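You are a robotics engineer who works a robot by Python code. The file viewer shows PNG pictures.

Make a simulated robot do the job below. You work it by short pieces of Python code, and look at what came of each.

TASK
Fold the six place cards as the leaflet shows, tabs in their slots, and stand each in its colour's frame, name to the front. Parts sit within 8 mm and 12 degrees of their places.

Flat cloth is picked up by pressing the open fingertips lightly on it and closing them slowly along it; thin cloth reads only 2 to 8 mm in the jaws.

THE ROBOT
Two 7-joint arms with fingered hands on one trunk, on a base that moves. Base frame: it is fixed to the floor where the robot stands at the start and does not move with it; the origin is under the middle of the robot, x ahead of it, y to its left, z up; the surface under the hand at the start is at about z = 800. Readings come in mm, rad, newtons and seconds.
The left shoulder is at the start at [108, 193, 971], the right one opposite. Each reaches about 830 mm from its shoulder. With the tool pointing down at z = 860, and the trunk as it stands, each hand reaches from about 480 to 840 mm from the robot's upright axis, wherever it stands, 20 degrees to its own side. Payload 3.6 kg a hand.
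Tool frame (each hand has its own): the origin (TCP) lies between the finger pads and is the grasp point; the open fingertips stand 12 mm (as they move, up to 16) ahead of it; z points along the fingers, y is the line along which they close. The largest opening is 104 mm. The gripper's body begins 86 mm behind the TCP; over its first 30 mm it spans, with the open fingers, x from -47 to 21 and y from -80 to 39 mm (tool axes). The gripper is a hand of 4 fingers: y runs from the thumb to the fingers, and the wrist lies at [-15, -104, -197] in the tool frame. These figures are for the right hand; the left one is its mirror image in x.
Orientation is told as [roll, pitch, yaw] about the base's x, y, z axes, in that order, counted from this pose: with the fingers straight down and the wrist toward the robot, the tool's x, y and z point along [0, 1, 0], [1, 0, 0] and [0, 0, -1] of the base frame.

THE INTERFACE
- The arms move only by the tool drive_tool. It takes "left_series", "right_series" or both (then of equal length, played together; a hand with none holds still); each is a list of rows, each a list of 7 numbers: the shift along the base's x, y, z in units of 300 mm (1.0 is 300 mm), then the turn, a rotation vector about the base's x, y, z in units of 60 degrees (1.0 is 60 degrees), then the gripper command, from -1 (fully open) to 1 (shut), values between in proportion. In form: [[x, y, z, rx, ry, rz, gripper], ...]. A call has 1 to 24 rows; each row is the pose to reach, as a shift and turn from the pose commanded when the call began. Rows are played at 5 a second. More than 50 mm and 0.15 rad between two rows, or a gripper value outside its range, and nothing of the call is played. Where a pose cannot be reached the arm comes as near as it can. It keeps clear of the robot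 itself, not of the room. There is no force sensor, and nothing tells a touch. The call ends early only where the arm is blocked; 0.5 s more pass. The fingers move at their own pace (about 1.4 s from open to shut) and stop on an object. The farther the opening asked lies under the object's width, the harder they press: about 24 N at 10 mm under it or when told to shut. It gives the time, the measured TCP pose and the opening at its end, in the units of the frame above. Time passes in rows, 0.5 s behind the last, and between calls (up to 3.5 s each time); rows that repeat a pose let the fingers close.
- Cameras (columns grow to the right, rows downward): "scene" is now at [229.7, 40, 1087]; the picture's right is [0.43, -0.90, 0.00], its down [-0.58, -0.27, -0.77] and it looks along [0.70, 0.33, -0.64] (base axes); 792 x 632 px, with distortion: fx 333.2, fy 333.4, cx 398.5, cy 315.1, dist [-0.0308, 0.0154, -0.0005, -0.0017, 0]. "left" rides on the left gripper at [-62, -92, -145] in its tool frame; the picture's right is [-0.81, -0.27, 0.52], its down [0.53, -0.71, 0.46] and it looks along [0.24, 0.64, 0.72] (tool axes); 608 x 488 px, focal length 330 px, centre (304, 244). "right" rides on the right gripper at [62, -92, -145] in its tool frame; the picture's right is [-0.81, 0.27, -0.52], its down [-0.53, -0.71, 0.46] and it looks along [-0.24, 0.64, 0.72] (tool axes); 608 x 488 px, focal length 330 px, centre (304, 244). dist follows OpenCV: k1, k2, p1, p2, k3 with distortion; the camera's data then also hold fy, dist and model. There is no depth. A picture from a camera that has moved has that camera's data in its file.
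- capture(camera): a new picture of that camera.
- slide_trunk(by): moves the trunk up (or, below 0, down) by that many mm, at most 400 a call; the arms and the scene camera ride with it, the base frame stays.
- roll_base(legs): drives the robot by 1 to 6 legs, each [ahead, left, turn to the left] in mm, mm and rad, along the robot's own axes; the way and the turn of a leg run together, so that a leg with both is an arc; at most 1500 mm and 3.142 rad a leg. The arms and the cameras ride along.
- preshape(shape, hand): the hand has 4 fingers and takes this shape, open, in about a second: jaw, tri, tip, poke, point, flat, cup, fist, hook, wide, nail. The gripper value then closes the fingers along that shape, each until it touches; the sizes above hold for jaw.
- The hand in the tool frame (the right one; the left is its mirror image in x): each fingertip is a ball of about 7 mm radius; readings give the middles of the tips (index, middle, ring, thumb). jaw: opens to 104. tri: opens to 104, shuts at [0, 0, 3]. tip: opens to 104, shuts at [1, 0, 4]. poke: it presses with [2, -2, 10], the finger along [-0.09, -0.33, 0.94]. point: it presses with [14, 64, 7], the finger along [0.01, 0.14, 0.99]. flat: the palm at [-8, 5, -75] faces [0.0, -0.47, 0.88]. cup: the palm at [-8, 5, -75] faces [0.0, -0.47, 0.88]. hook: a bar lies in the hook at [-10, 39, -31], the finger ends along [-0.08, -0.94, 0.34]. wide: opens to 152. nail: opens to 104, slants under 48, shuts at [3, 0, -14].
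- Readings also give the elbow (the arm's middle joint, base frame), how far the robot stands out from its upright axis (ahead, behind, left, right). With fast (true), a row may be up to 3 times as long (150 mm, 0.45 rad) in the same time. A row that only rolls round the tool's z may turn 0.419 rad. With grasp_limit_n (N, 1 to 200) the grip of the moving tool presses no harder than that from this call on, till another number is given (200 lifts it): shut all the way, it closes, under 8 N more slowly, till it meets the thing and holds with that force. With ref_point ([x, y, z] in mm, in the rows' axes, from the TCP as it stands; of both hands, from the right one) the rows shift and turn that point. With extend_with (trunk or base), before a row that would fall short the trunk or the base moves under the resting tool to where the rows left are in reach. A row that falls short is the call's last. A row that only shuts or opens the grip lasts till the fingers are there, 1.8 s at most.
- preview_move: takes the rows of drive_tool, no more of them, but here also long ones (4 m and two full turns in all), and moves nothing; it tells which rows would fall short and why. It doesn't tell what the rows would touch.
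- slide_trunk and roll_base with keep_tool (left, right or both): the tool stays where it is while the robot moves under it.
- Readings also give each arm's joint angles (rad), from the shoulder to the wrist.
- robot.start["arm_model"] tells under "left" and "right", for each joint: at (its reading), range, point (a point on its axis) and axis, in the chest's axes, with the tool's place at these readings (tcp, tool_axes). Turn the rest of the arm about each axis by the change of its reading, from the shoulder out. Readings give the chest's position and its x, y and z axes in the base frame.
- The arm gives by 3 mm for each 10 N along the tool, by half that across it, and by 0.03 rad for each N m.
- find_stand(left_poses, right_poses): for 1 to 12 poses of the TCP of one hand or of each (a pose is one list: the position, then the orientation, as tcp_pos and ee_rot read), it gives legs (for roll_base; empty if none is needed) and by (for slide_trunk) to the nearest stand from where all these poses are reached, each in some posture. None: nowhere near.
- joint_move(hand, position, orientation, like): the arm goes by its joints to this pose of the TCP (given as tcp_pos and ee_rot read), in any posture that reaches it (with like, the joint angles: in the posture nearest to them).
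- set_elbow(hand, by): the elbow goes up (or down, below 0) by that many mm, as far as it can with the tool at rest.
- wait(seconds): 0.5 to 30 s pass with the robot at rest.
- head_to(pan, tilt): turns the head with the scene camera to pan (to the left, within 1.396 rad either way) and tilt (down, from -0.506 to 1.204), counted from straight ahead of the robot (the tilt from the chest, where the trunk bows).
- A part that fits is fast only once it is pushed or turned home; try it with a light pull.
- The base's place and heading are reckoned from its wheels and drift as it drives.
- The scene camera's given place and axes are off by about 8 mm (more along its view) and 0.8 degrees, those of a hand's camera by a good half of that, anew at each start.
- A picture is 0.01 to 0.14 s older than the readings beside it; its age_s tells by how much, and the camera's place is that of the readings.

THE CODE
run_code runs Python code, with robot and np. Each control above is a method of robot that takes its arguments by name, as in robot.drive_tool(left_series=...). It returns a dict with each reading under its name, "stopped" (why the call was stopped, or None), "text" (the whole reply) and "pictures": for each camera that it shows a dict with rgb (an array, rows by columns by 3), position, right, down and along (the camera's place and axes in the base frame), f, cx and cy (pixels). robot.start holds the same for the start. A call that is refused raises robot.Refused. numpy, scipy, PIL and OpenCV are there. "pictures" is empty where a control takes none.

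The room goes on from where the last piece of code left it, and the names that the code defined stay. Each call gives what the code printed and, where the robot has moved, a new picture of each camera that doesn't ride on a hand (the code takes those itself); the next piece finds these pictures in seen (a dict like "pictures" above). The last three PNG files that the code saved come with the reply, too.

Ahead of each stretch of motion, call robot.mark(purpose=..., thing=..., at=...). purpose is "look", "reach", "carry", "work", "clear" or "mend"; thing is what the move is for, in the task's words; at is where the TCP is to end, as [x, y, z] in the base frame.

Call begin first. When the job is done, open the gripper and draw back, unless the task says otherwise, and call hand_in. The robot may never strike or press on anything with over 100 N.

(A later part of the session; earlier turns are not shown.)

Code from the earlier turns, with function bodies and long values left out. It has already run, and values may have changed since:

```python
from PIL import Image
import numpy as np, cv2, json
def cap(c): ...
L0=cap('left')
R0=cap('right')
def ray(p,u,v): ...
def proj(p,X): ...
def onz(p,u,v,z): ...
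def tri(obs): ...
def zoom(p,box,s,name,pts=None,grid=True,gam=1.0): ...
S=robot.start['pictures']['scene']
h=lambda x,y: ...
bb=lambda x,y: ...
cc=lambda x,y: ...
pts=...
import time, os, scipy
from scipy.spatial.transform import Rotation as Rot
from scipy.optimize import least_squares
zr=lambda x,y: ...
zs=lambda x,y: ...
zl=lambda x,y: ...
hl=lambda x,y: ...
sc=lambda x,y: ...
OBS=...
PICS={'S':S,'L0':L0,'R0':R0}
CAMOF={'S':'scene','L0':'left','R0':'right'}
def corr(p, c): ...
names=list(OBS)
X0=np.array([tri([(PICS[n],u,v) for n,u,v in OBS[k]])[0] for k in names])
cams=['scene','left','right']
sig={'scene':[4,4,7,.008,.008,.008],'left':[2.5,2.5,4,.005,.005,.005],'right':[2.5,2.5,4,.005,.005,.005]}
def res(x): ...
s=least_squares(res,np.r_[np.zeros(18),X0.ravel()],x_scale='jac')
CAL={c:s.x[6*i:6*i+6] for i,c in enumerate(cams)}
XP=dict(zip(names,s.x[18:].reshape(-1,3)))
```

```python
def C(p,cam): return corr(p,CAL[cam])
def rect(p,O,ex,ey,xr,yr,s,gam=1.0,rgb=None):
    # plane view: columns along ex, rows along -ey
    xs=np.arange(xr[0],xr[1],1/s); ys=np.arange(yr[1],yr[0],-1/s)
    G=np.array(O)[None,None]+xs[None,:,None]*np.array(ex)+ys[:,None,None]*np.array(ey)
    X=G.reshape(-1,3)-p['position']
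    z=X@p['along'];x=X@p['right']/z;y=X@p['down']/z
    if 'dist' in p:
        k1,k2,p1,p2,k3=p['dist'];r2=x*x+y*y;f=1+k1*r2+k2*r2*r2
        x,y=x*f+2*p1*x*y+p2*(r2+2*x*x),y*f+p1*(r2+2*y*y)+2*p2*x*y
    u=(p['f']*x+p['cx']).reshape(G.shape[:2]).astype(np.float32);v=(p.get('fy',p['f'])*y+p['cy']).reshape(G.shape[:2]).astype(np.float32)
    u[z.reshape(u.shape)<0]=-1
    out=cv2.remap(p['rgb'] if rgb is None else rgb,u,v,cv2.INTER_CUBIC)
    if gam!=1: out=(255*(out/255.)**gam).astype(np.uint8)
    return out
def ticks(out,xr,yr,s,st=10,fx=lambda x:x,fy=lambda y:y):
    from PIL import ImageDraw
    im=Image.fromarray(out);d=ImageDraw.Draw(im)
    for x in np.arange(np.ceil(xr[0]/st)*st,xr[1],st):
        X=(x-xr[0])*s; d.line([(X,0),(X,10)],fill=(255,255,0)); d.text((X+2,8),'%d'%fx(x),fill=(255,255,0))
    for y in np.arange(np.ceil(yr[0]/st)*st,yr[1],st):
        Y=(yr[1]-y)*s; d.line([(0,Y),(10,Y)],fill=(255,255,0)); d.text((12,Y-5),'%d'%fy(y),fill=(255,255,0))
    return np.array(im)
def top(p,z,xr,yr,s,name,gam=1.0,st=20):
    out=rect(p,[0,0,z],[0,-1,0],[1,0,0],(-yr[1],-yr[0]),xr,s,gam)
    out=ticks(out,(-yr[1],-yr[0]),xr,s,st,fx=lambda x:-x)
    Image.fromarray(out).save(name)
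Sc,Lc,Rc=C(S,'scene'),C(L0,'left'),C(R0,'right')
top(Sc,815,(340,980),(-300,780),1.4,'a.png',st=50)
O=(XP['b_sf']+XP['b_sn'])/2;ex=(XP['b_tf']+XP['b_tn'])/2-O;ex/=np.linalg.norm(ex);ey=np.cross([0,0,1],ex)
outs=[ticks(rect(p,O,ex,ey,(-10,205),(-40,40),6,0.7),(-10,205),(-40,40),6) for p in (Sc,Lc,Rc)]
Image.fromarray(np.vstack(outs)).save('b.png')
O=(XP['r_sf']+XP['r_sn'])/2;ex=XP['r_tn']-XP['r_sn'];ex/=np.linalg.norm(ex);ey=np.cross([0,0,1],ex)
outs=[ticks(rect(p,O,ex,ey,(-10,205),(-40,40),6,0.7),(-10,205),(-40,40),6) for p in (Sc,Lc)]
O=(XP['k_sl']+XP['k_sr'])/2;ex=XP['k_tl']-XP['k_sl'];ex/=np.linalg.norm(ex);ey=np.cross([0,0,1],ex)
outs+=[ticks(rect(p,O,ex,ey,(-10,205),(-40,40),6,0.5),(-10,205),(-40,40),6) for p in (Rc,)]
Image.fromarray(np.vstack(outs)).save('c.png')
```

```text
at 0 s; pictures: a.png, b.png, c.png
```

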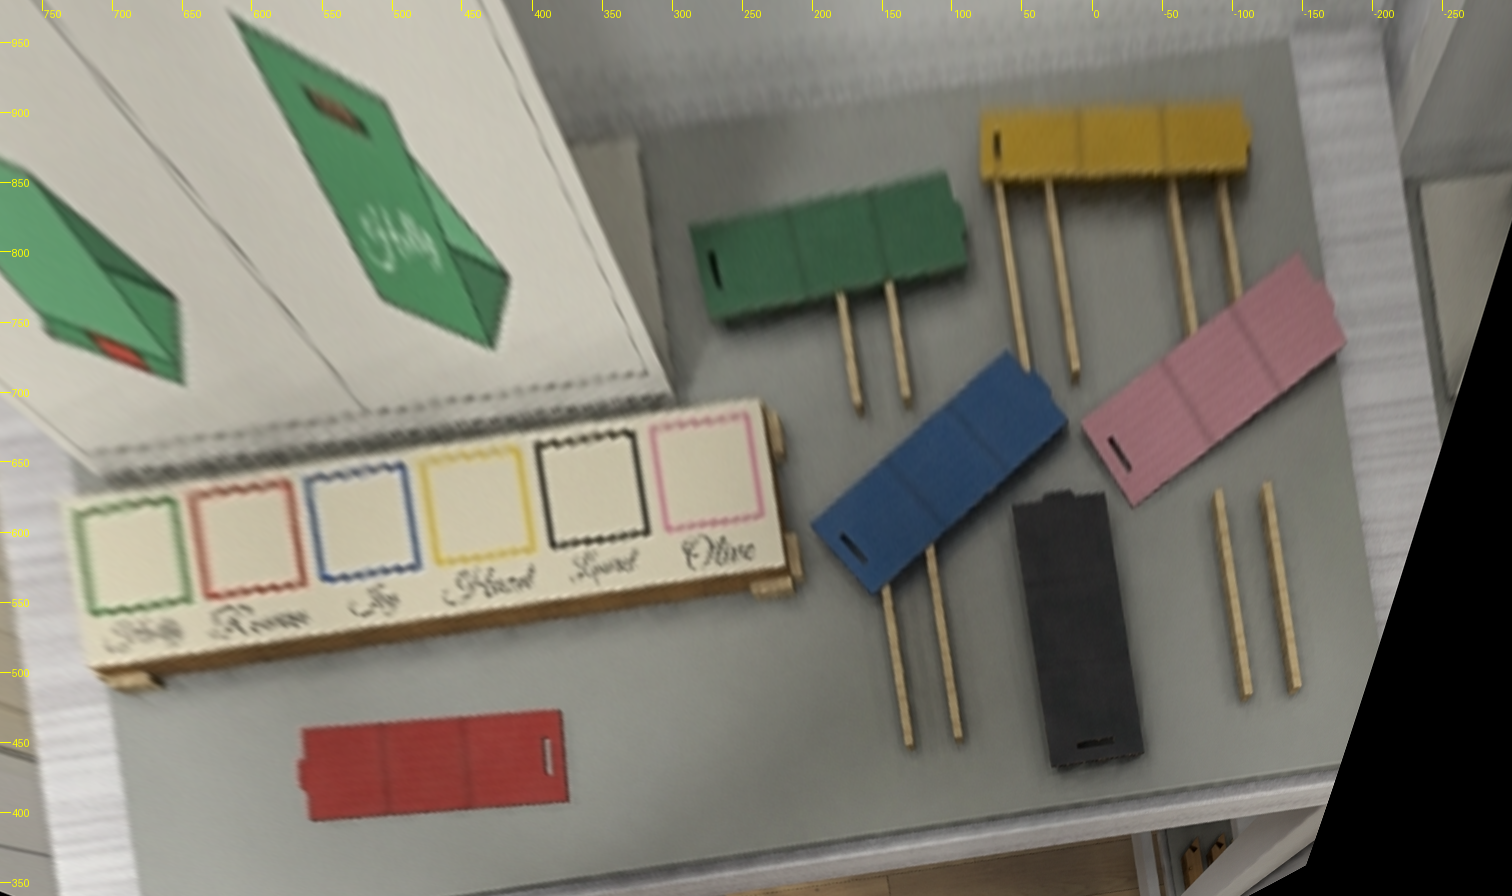

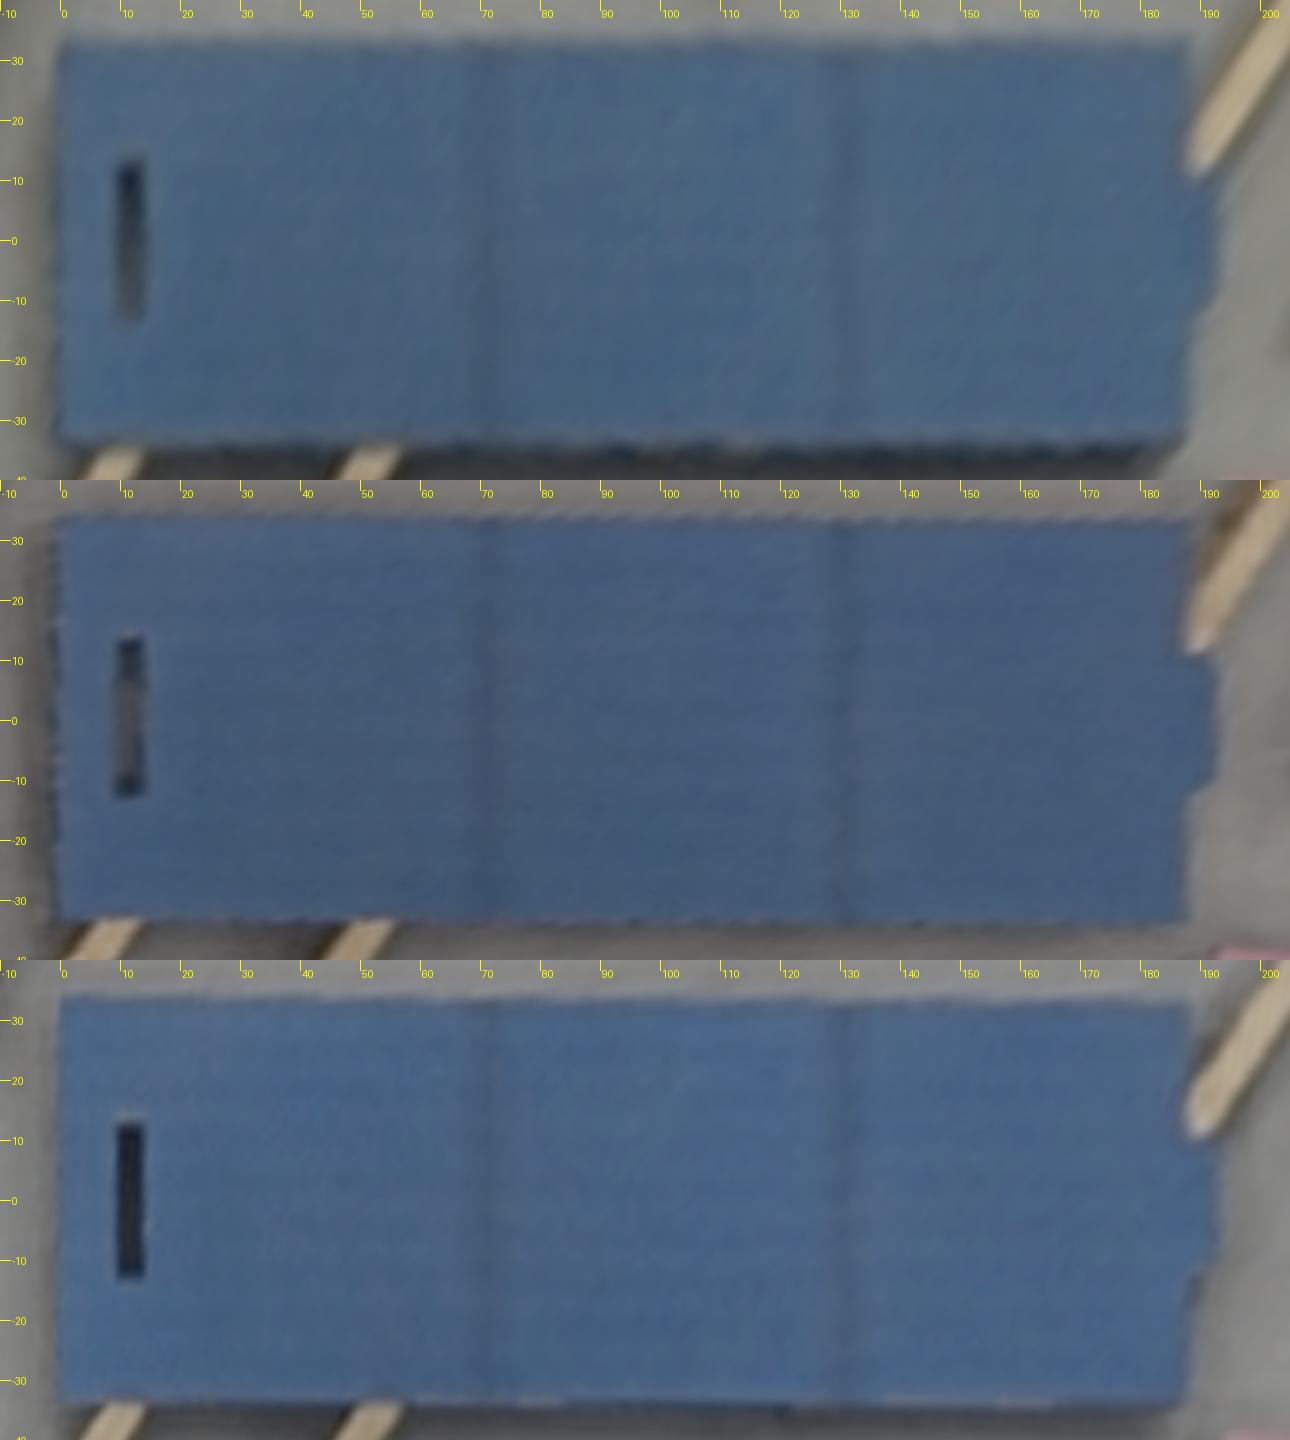

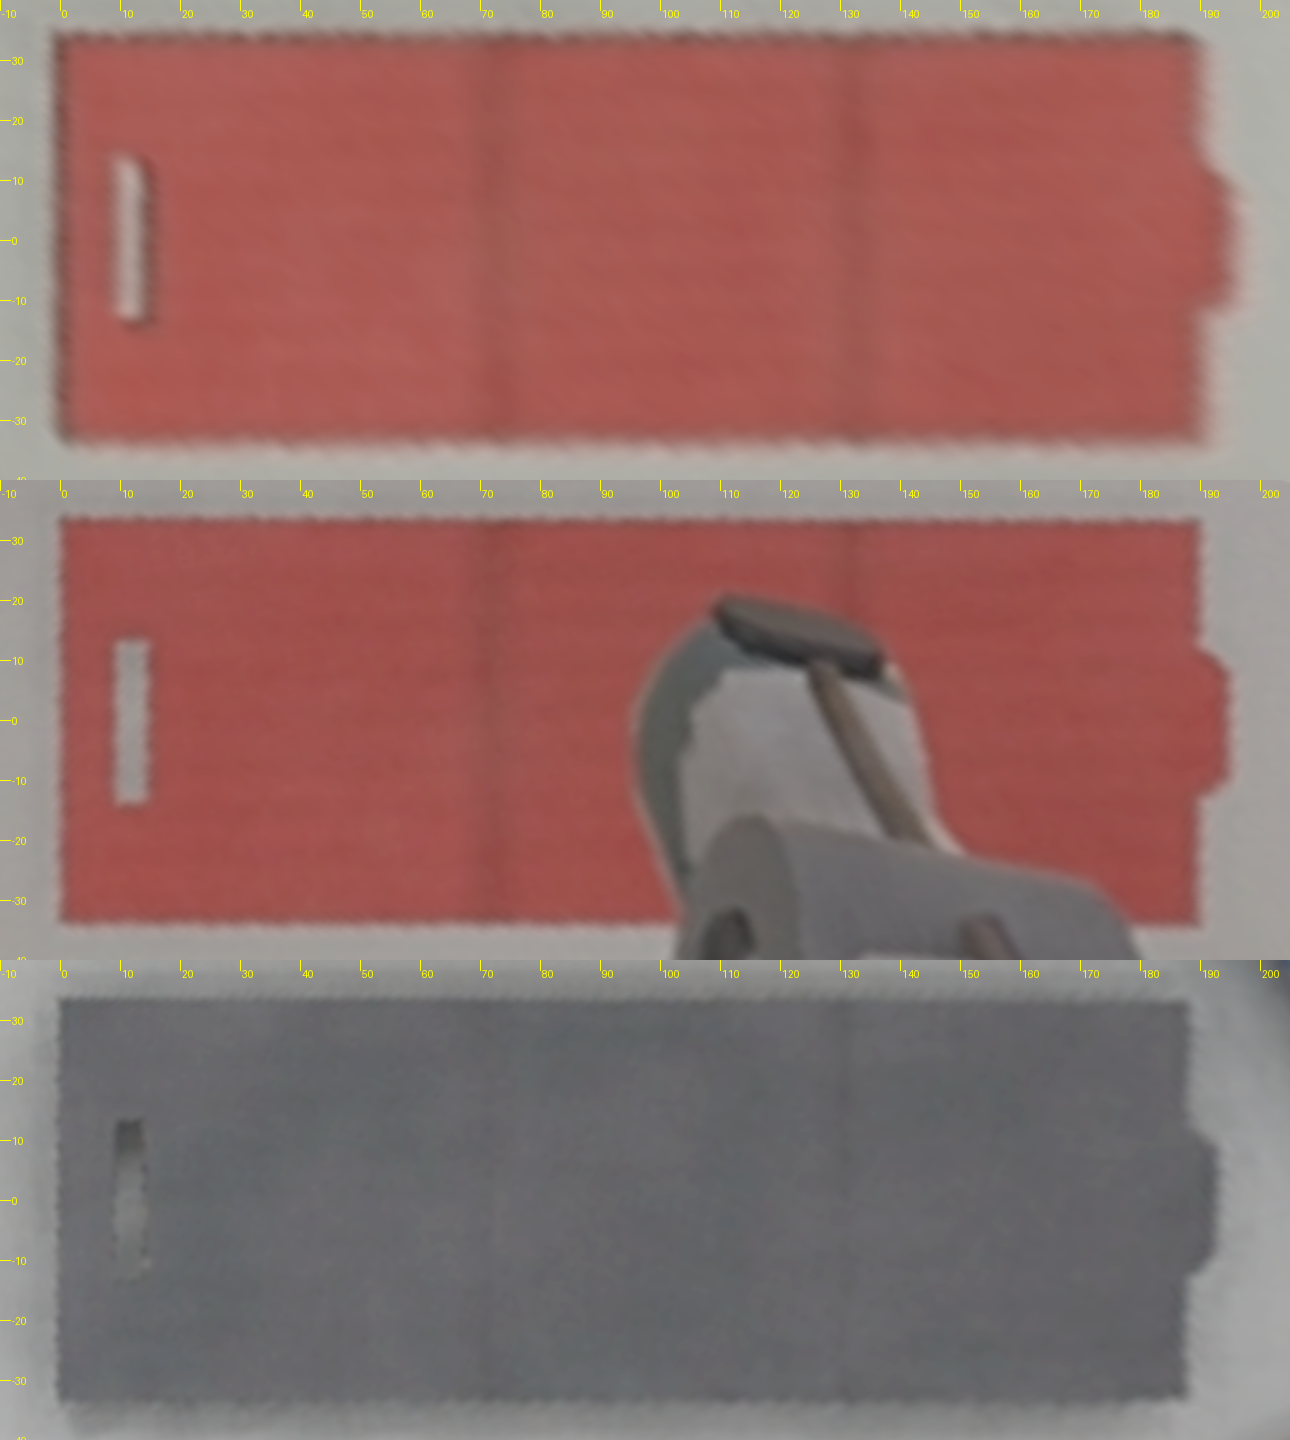

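```python
AM=robot.start['arm_model']
R_DEF=np.array([[0,1,0],[1,0,0],[0,0,-1.]]).T
def R_of(rpy): return Rot.from_euler('xyz',rpy).as_matrix()@R_DEF
def rpy_of(R): return Rot.from_matrix(R@R_DEF.T).as_euler('xyz')
def rodr(a,t):
    K=np.array([[0,-a[2],a[1]],[a[2],0,-a[0]],[-a[1],a[0],0]])
    return np.eye(3)+np.sin(t)*K+(1-np.cos(t))*K@K
MOD={}
for hnd in ('left','right'):
    m=AM[hnd];ax=np.array(m['axis']);ax/=np.linalg.norm(ax,axis=1)[:,None]
    Ta=np.array(m['tool_axes']).T;U,_,Vt=np.linalg.svd(Ta)
    MOD[hnd]=dict(at=np.array(m['at']),rng=np.array(m['range']),pt=np.array(m['point']),ax=ax,tcp=np.array(m['tcp']),R=U@Vt)
def fk(hnd,q,chest):
    m=MOD[hnd];R=chest[1].copy();t=chest[0].copy();P=[];A=[]
    for i in range(7):
        P.append(R@m['pt'][i]+t);A.append(R@m['ax'][i])
        Ri=rodr(m['ax'][i],q[i]-m['at'][i]);t=t+R@(m['pt'][i]-Ri@m['pt'][i]);R=R@Ri
    return R@m['tcp']+t,R@m['R'],np.array(P),np.array(A)
def chest_of(r): 
    Rm=np.array(r['chest axes']).T;U,_,Vt=np.linalg.svd(Rm)
    return (np.array(r['chest position'],float),U@Vt)
CH0=chest_of(robot.start)
def ik(hnd,pos,R,chest,q0,marg=0.03,it=80):
    m=MOD[hnd];lo=m['rng'][:,0]+marg;hi=m['rng'][:,1]-marg;q=np.clip(np.array(q0,float),lo,hi)
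    for k in range(it):
        p,Rc,P,A=fk(hnd,q,chest)
        e=np.r_[(pos-p),200*Rot.from_matrix(R@Rc.T).as_rotvec()]
        if np.linalg.norm(e)<0.3: break
        J=np.vstack([np.cross(A,p-P).T,200*A.T])
        free=np.ones(7,bool)
        for _ in range(3):
            Jf=J*free;dq=Jf.T@np.linalg.solve(Jf@Jf.T+100*np.eye(6),e)
            bad=((q<=lo+1e-9)&(dq<0))|((q>=hi-1e-9)&(dq>0))
            if not bad.any():break
            free&=~bad
        n=np.abs(dq).max()
        if n>0.3:dq*=0.3/n
        q=np.clip(q+dq,lo,hi)
    return q,np.linalg.norm(e)
for hnd in ('left','right'):
    p,R,P,A=fk(hnd,robot.start[hnd+'_joint angles'],CH0);print(p,rpy_of(R));print(P)
# table frame
TH=np.arctan2(*( (XP['bd_nr']-XP['bd_nl'])[[0,1]]*[1,-1]));print('table yaw',np.degrees(TH))
print('black yaw',np.degrees(np.arctan2(*(XP['k_tl']-XP['k_sl']+XP['k_tr']-XP['k_sr'])[[1,0]])))
eu=np.array([np.cos(TH),np.sin(TH),0]);ev=np.array([-np.sin(TH),np.cos(TH),0])
def topuv(p,z,ur,vr,s,gam=1.0,st=20):
    out=rect(p,[0,0,z],-ev,eu,(-vr[1],-vr[0]),ur,s,gam)
    return ticks(out,(-vr[1],-vr[0]),ur,s,st,fx=lambda x:-x)
Image.fromarray(topuv(Sc,813,(370,950),(-320,220),2.4)).save('a.png')
Image.fromarray(topuv(Rc,813,(370,950),(-320,220),2.4)).save('b.png')
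for k in names: print(k,round(XP[k]@eu,1),round(XP[k]@ev,1),round(XP[k][2],1))
```

```text
[ 430.745  389.942 1097.548] [-0.     0.001 -0.001]
[[ 107.744  124.7    970.092]
 [ 107.744  192.7    970.092]
 [ 131.877  281.914  985.277]
 [ 200.644  482.258 1045.771]
 [ 246.89   475.83  1130.487]
 [ 326.487  405.164 1294.787]
 [ 359.569  405.158 1250.806]]
[ 451.123  -31.222 1062.233] [-0.    -0.001 -0.001]
[[ 107.744 -124.5    970.092]
 [ 107.744 -192.5    970.092]
 [ 183.188 -231.374 1009.575]
 [ 362.371 -298.514 1118.873]
 [ 373.169 -220.743 1175.304]
 [ 346.554  -45.978 1259.468]
 [ 379.698  -46.019 1215.534]]
table yaw 8.292285234562708
black yaw 8.730501227830358
g_sf 848.0 166.3 816.3
g_sn 783.5 161.6 814.7
g_tf 862.8 -20.7 815.4
g_tn 796.5 -25.6 815.1
y_sf 913.8 -52.2 809.8
y_sn 849.5 -43.5 817.1
y_tf 886.8 -237.3 813.6
y_tn 823.2 -229.2 820.3
b_sf 628.8 112.3 814.8
b_sn 572.2 75.3 815.4
b_tf 733.1 -45.2 814.3
b_tn 675.1 -80.9 815.1
p_sf 676.9 -90.6 811.7
p_sn 618.2 -121.8 807.3
k_tl 621.1 -32.2 815.0
k_tr 622.0 -99.2 814.2
k_sl 433.0 -33.5 814.3
k_sr 433.8 -100.7 814.2
bd_nr 599.2 132.9 817.3
bd_fr 717.7 133.4 817.7
pf_fl 706.2 212.9 819.7
pf_fr 707.2 142.2 819.0
pf_nr 633.5 142.3 818.5
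pf_nl 633.4 212.8 819.0
r_sf 531.8 316.3 807.1
r_sn 465.5 321.5 805.7
r_tn 478.5 510.2 805.9
bd_nl 599.2 635.2 814.6
leaf_tr 885.5 197.2 1070.2
leaf_br 742.9 197.2 810.4
at 0 s; pictures: a.png, b.png
```

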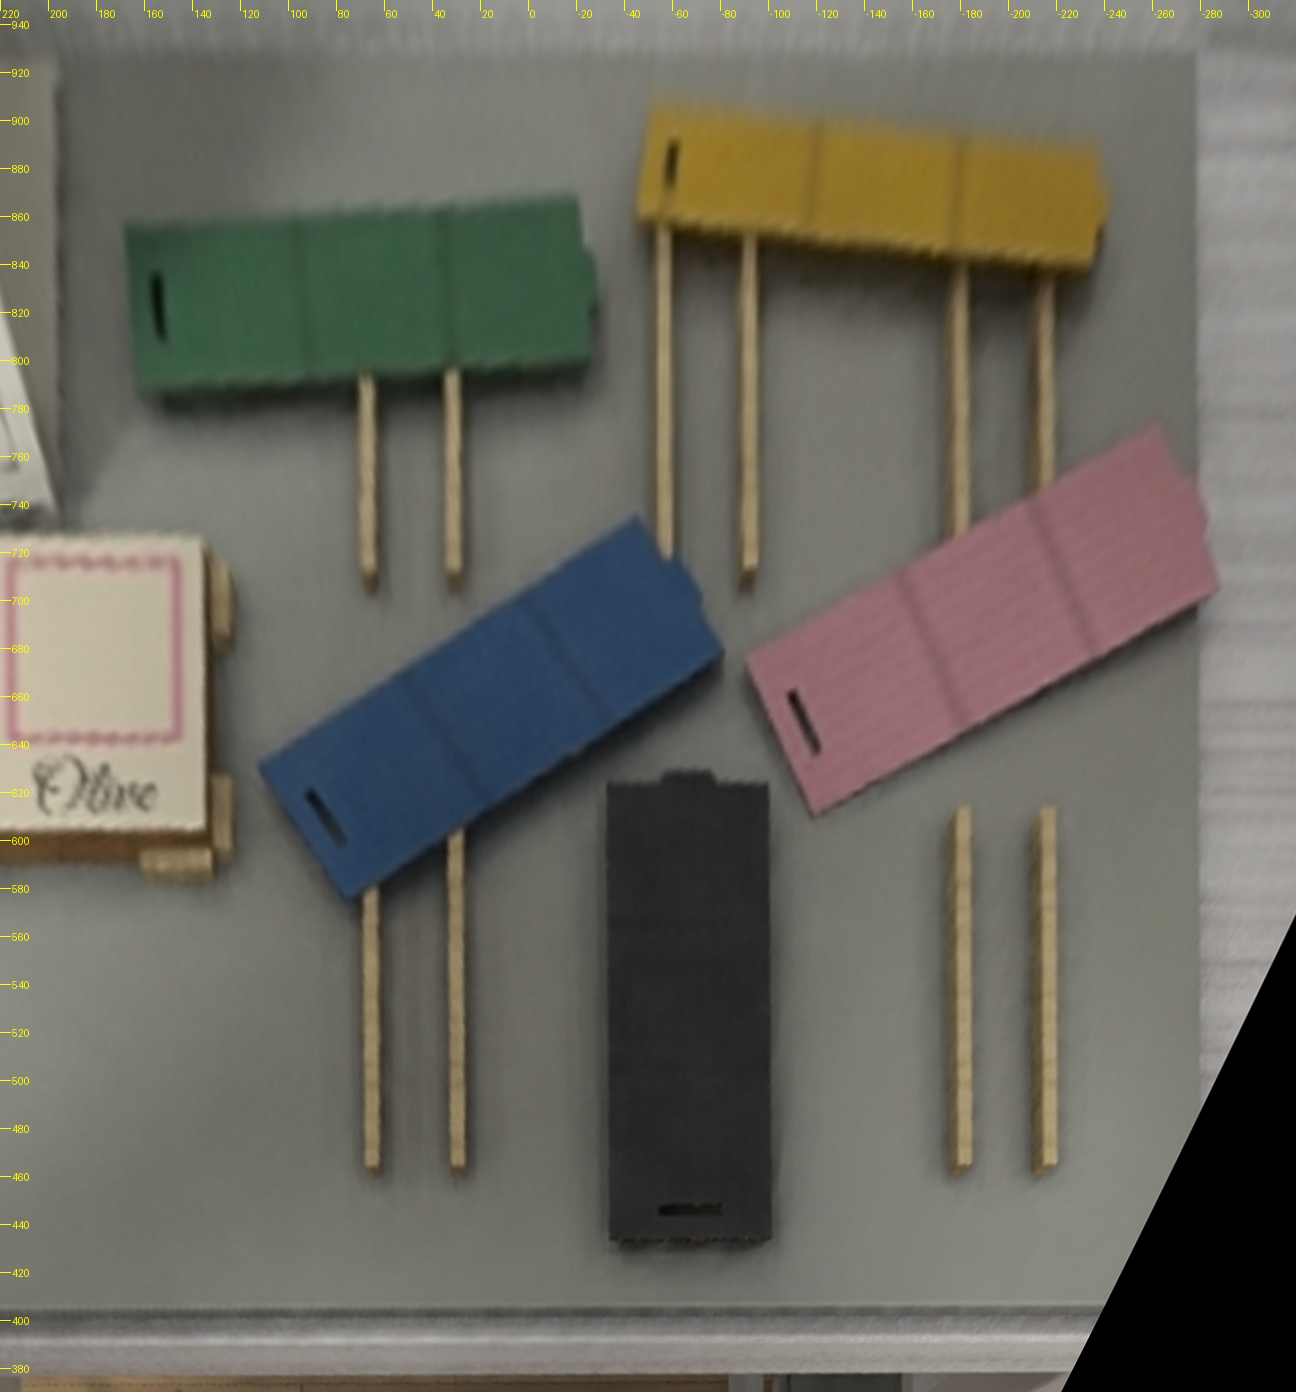

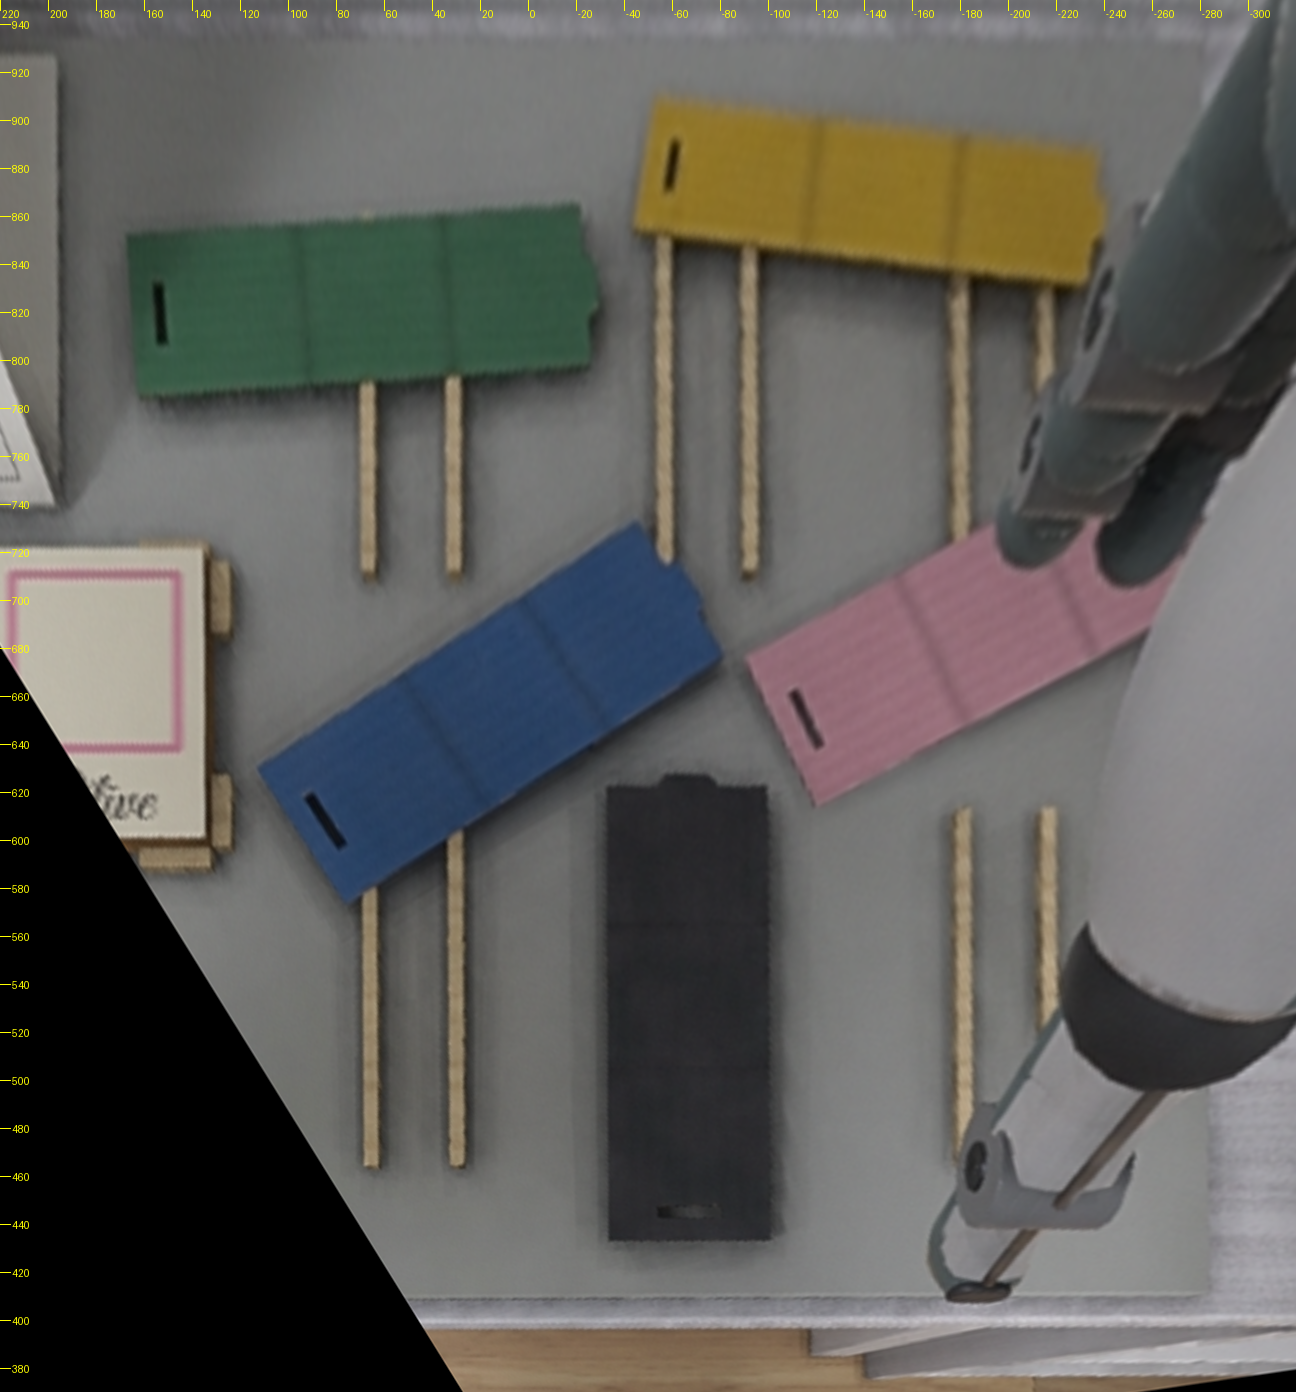

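```python
def uv(X): return np.array([X@eu,X@ev,X[2]])
def W(u,v,z): return u*eu+v*ev+np.array([0,0,z])
for n,(a,b) in {'left front foot':(214,514),'far leg':(590,632),'bar':(250,405)}.items(): print(n,uv(onz(Sc,a,b,0)).round())
def pose(u,v,z,r,p,y): return list(W(u,v,z))+list(rpy_of(Rot.from_rotvec([0,0,TH]).as_matrix()@R_of(np.radians([r,p,y]))))
tests={'yellow R':dict(right_poses=[pose(866,-148,817,0,0,-8)]),
 'green R':dict(right_poses=[pose(823,63,817,0,0,4)]),
 'green L':dict(left_poses=[pose(823,63,817,0,0,4)]),
 'greenframe L':dict(left_poses=[pose(670,592,860,0,0,0)]),
 'redframe L':dict(left_poses=[pose(670,509,860,0,0,0)]),
 'red L':dict(left_poses=[pose(505,420,812,0,0,4)]),
 'black fold':dict(left_poses=[pose(570,-60,815,0,0,0),pose(490,-60,815,0,0,0),pose(534,-60,900,0,0,0)]),
 'all':dict(left_poses=[pose(670,592,860,0,0,0),pose(600,40,830,0,0,0),pose(700,40,830,0,0,0)],right_poses=[pose(866,-148,817,0,0,-8),pose(823,63,817,0,0,4)]),
}
for k,t in tests.items():
    r=robot.find_stand(**t);print(k,r['text'] if isinstance(r,dict) else r)
```

```text
left front foot [438. 664.   0.]
far leg [ 494. -388.    0.]
bar [807. 807.   0.]
yellow R legs: [[225.0, 0.0, 0.0]]
by: 0.0
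green R legs: [[225.0, 75.0, 0.0]]
by: 0.0
green L legs: [[150.0, 0.0, 0.0]]
by: 0.0
greenframe L legs: [[75.0, 150.0, 0.0]]
by: 0.0
redframe L legs: [[75.0, 75.0, 0.0]]
by: 0.0
red L legs: []
by: 0.0
black fold legs: []
by: 0.0
all legs: [[225.0, 150.0, 0.0]]
by: 0.0
at 0 s; pictures: scene
```

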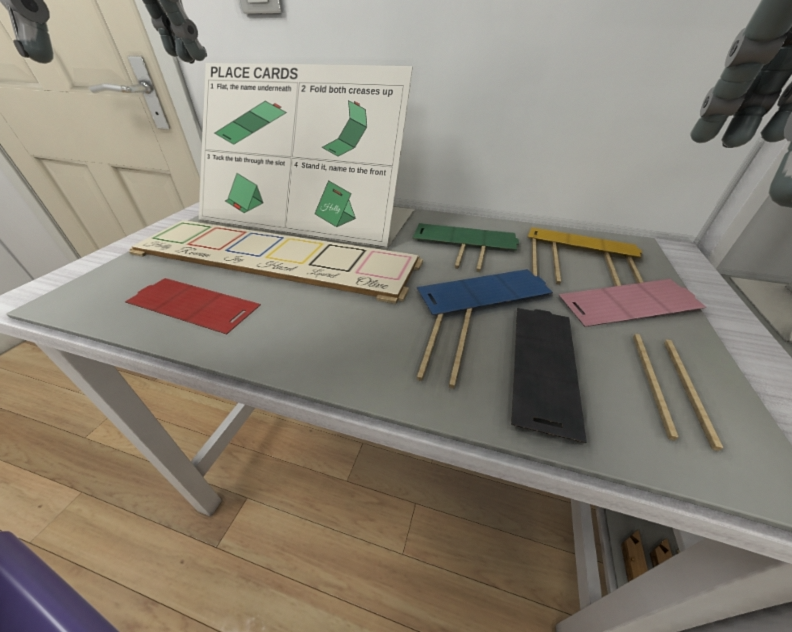

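```python
Rz=lambda a:Rot.from_rotvec([0,0,a]).as_matrix()
def Rt(yaw,tilt=0,roll=0):
    # table-frame orientation; tilt>0: wrist leans to the thumb side (fingers point more ahead)
    return Rz(np.radians(yaw))@Rot.from_rotvec([0,-np.radians(tilt),0]).as_matrix()@Rot.from_rotvec([np.radians(roll),0,0]).as_matrix()@R_DEF
def chest_at(u,v,h=0): return (Rz(h)@(CH0[0]-[-1.5,0,0])+[u,v,0],Rz(h)@CH0[1])
def chk(ch,verbose=True):
    T=[('right','blue',(650,20,817),Rt(33)),('right','jig',(650,56,817),Rt(90)),
       ('right','hold',np.array([661,30,813])-Rt(90,15)@[14,64,0],Rt(90,15)),
       ('right','pink',(690,-190,817),Rt(28)),('right','black',(530,-67,817),Rt(90)),
       ('right','green',(823,70,817),Rt(4)),('right','yellow',(866,-140,817),Rt(-8)),
       ('left','K',(720,48,822),Rt(0,-10)),('left','K2',(640,48,860),Rt(0,0)),('left','F',(600,48,855),Rt(0,35)),('left','pinch',(661,48,850),Rt(0)),
       ('left','up',(661,100,930),Rt(0)),('left','pinkfr',(670,170,862),Rt(0)),('left','greenfr',(670,585,862),Rt(0)),('left','red',(505,420,812),Rt(4))]
    q={h:robot.start[h+'_joint angles'] for h in ('left','right')}
    for h,n,p,R in T:
        qq,e=ik(h,np.array(p,float),R,ch,q[h],it=200);q[h]=qq
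        _,_,P,_=fk(h,qq,ch)
        print(h,n,'err %.1f'%e,qq.round(2),'elbow',P[3].round(),'wrist',P[5].round())
chk(chest_at(125,90))
r=robot.preview_move(right_series=[[0.3,0,-0.5,0,0,0.5,-1]]);print(r)
```

```text
right blue err 0.3 [ 2.1   0.81 -1.23  2.13  1.17 -1.33  0.72] elbow [ 467. -310.  943.] wrist [ 570.  -49. 1014.]
right jig err 0.0 [ 2.09  0.65 -1.19  1.72  1.8  -1.3  -0.54] elbow [ 497. -270.  935.] wrist [ 665.  -48. 1014.]
right hold err 0.0 [ 1.88  0.87 -1.04  1.59  2.06 -1.26 -0.98] elbow [ 444. -325.  902.] wrist [ 690. -184.  960.]
right pink err 0.1 [ 2.03  1.25 -1.15  1.88  1.48 -1.14  0.13] elbow [ 358. -390.  953.] wrist [ 605. -252. 1014.]
right black err 0.1 [ 1.99  1.23 -1.11  2.21  1.99 -1.26 -0.61] elbow [ 363. -387.  949.] wrist [ 545. -171. 1014.]
right green err 0.1 [ 2.23  0.32 -1.37  1.32  0.98 -1.35  0.93] elbow [ 539. -174.  966.] wrist [ 720.   48. 1014.]
right yellow err 0.1 [ 2.21  0.63 -1.33  1.19  1.04 -1.25  0.72] elbow [ 503. -263.  965.] wrist [ 760. -140. 1014.]
left K err 0.0 [ 2.36  0.24 -1.5   1.52  1.21 -1.53  1.27] elbow [ 542.  329. 1003.] wrist [ 651.   63. 1034.]
left K2 err 0.0 [ 2.45  0.31 -1.48  1.96  1.15 -1.68  1.6 ] elbow [ 534.  351. 1031.] wrist [ 535.   63. 1057.]
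left F err 0.0 [ 2.59  0.14 -1.84  2.39  0.64 -1.98  2.18] elbow [ 533.  298. 1064.] wrist [401.  63. 957.]
left pinch err 0.0 [ 2.56  0.31 -1.65  1.9   1.21 -1.51  1.61] elbow [ 527.  351. 1060.] wrist [ 557.   63. 1047.]
left up err 0.2 [ 2.69  0.47 -1.55  1.91  1.37 -1.57  1.44] elbow [ 499.  397. 1093.] wrist [ 556.  115. 1127.]
left pinkfr err 0.0 [ 2.58  0.7  -1.64  2.07  1.22 -1.45  1.4 ] elbow [ 479.  461. 1049.] wrist [ 566.  185. 1059.]
left greenfr err 0.1 [ 2.59  1.49 -1.65  1.56  1.55 -1.18  0.08] elbow [286. 591. 986.] wrist [ 566.  600. 1059.]
left red err 17.9 [ 2.22  1.87 -1.34  2.48  1.38 -1.2   0.73] elbow [170. 589. 979.] wrist [ 419.  445. 1016.]
{'stopped': None, 'text': 'every row is in reach\nright fingertips at the last pose, as now bent (base frame): [[589.0, 3.0, 910.0], [598.0, -11.0, 909.0], [607.0, -26.0, 913.0], [491.0, -61.0, 911.0]]', 'every row is in reach': '', 'right fingertips at the last pose, as now bent (base frame)': [[589.0, 3.0, 910.0], [598.0, -11.0, 909.0], [607.0, -26.0, 913.0], [491.0, -61.0, 911.0]], 'pictures': {}}
at 0 s; pictures: scene
```

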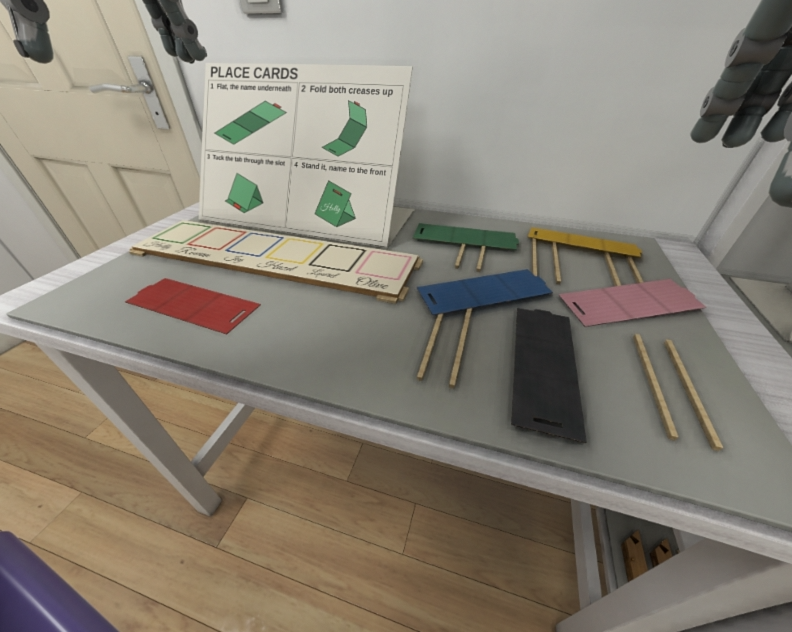

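```python
D=W(85,80,0)-[-1.5,0,0]; leg=Rz(-TH/2)@D
robot.mark(purpose='reach',thing='place cards',at=list(W(650,20,900)))
r=robot.roll_base(legs=[[float(leg[0]),float(leg[1]),float(TH)]]);print(r['text'])
robot.mark(purpose='look',thing='place cards and frames',at=r['right_tcp_pos'])
r=robot.head_to(pan=0.15,tilt=0.691);print(r['text'])
ST=r
S1=cap('scene');L1=cap('left');R1=cap('right')
print({k:v for k,v in S1.items() if k!='rgb'})
Image.fromarray(np.hstack([L1['rgb'],R1['rgb']])).save('a.png')
```

```text
time_s: 1.7
left_tcp_pos: [446.1, 535.2, 1097.7]
left_ee_rot: [0.001, -0.002, 0.14]
left_opening: 103.8
left_shape: jaw
left_fingertips: [[-6.0, 58.2, 2.8], [10.8, 59.3, 3.2], [27.9, 59.8, 1.2], [0.9, -58.7, 2.6]]
left_joint angles: [2.822, 1.262, -1.052, 1.674, 1.593, -2.011, 0.41]
left_elbow: [205.8, 596.5, 1047.6]
right_tcp_pos: [523.7, 121.4, 1062.7]
right_ee_rot: [0.0, 0.0, 0.14]
right_opening: 103.8
right_shape: jaw
right_fingertips: [[5.4, 57.6, 3.2], [-11.4, 59.3, 4.5], [-28.6, 58.1, -0.3], [0.4, -58.7, 2.1]]
right_joint angles: [2.742, 0.428, -1.087, 1.874, 1.546, -2.011, 1.405]
right_elbow: [476.1, -157.9, 1121.2]
trunk travel left (down, up): [-200.0, 336.0]
robot x, y, heading: [75.7, 87.0, 0.138]
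stands out: [528.0, 297.0, 549.0, 368.0]
chest position: [165.1, 101.5, 984.5]
chest axes: [[0.7644, 0.1082, -0.6356], [-0.1404, 0.9901, -0.0002], [0.6293, 0.0894, 0.772]]
head pan, tilt: [0.443, 0.691]
time_s: 2.7
left_tcp_pos: [446.1, 535.3, 1097.9]
left_ee_rot: [0.001, -0.002, 0.14]
left_opening: 103.8
left_shape: jaw
left_fingertips: [[-6.0, 58.2, 2.8], [10.8, 59.3, 3.2], [27.9, 59.8, 1.2], [0.9, -58.7, 2.6]]
left_joint angles: [2.822, 1.262, -1.052, 1.674, 1.593, -2.011, 0.41]
left_elbow: [204.3, 592.9, 1047.1]
right_tcp_pos: [523.8, 121.5, 1062.8]
right_ee_rot: [0.0, 0.0, 0.141]
right_opening: 103.8
right_shape: jaw
right_fingertips: [[5.4, 57.6, 3.2], [-11.4, 59.3, 4.5], [-28.6, 58.1, -0.3], [0.4, -58.7, 2.1]]
right_joint angles: [2.742, 0.428, -1.087, 1.874, 1.546, -2.011, 1.405]
right_elbow: [476.1, -157.9, 1121.2]
trunk travel left (down, up): [-200.0, 336.0]
robot x, y, heading: [76.0, 87.3, 0.138]
stands out: [528.0, 297.0, 548.0, 368.0]
chest position: [165.2, 101.6, 984.5]
chest axes: [[0.7645, 0.1085, -0.6354], [-0.1406, 0.9901, 0.0], [0.6291, 0.0893, 0.7722]]
head pan, tilt: [0.443, 0.691]
cut short: leg 1
{'position': array([ 295.4,  160.9, 1087. ]), 'right': array([ 0.551, -0.835,  0.   ]), 'down': array([-0.532, -0.351, -0.77 ]), 'along': array([ 0.643,  0.424, -0.637]), 'f': 333.2, 'cx': 398.5, 'cy': 315.1, 'fy': 333.4, 'dist': array([-0.031,  0.015, -0.001, -0.002,  0.   ]), 'model': 'radial', 'age_s': 0.035}
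at 3 s; pictures: scene, a.png
```

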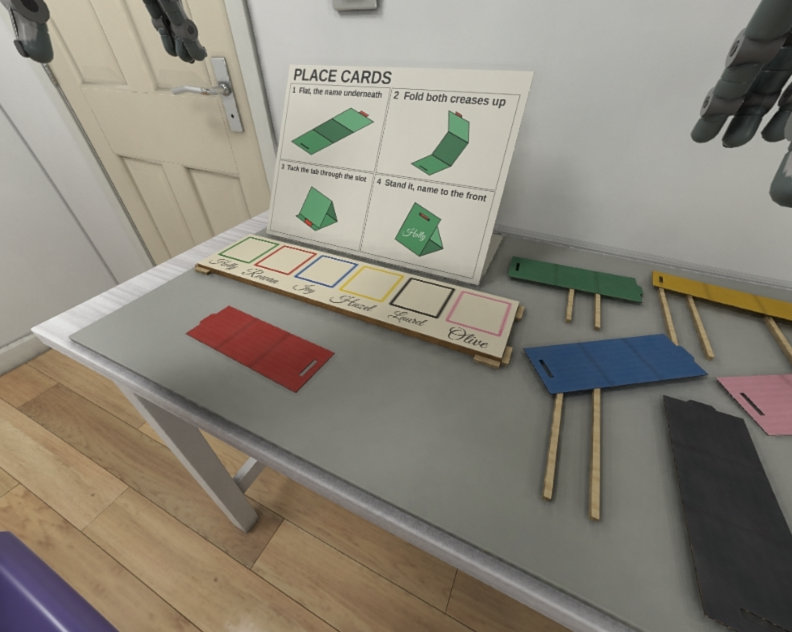

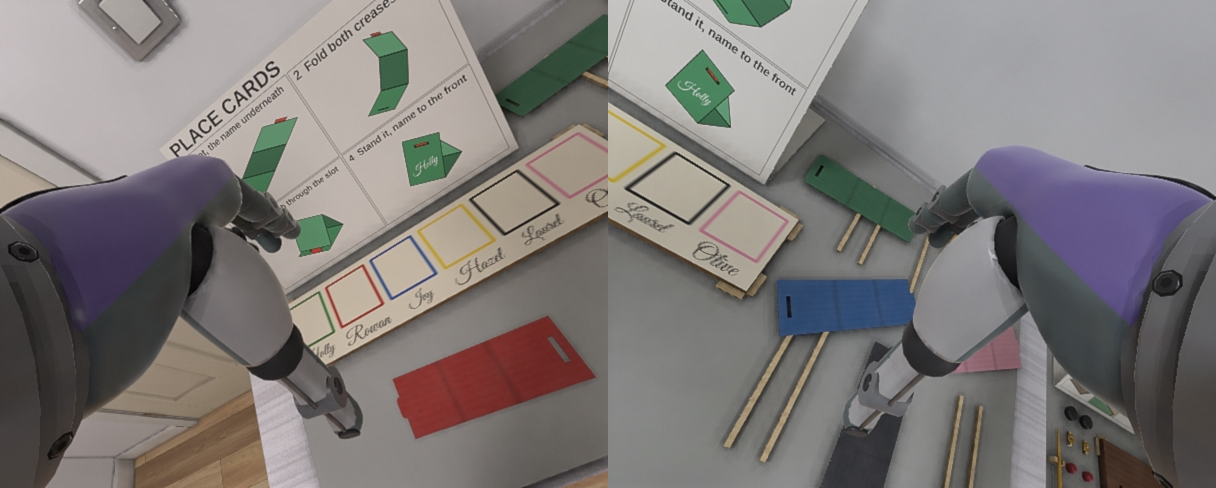

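```python
print({k:v for k,v in r.items() if k not in('pictures','text')})
zoom(S1,(670,0,792,220),6,'a.png',gam=0.7)
zoom(S1,(0,0,230,80),6,'b.png',gam=0.7)
```

```text
{'stopped': None, 'time_s': 2.7, 'left_tcp_pos': [446.1, 535.3, 1097.9], 'left_ee_rot': [0.001, -0.002, 0.14], 'left_opening': 103.8, 'left_shape': 'jaw', 'left_fingertips': [[-6.0, 58.2, 2.8], [10.8, 59.3, 3.2], [27.9, 59.8, 1.2], [0.9, -58.7, 2.6]], 'left_joint angles': [2.822, 1.262, -1.052, 1.674, 1.593, -2.011, 0.41], 'left_elbow': [204.3, 592.9, 1047.1], 'right_tcp_pos': [523.8, 121.5, 1062.8], 'right_ee_rot': [0.0, 0.0, 0.141], 'right_opening': 103.8, 'right_shape': 'jaw', 'right_fingertips': [[5.4, 57.6, 3.2], [-11.4, 59.3, 4.5], [-28.6, 58.1, -0.3], [0.4, -58.7, 2.1]], 'right_joint angles': [2.742, 0.428, -1.087, 1.874, 1.546, -2.011, 1.405], 'right_elbow': [476.1, -157.9, 1121.2], 'trunk travel left (down, up)': [-200.0, 336.0], 'robot x, y, heading': [76.0, 87.3, 0.138], 'stands out': [528.0, 297.0, 548.0, 368.0], 'chest position': [165.2, 101.6, 984.5], 'chest axes': [[0.7645, 0.1085, -0.6354], [-0.1406, 0.9901, 0.0], [0.6291, 0.0893, 0.7722]], 'head pan, tilt': [0.443, 0.691], 'cut short': 'leg 1'}
at 3 s; pictures: a.png, b.png
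```

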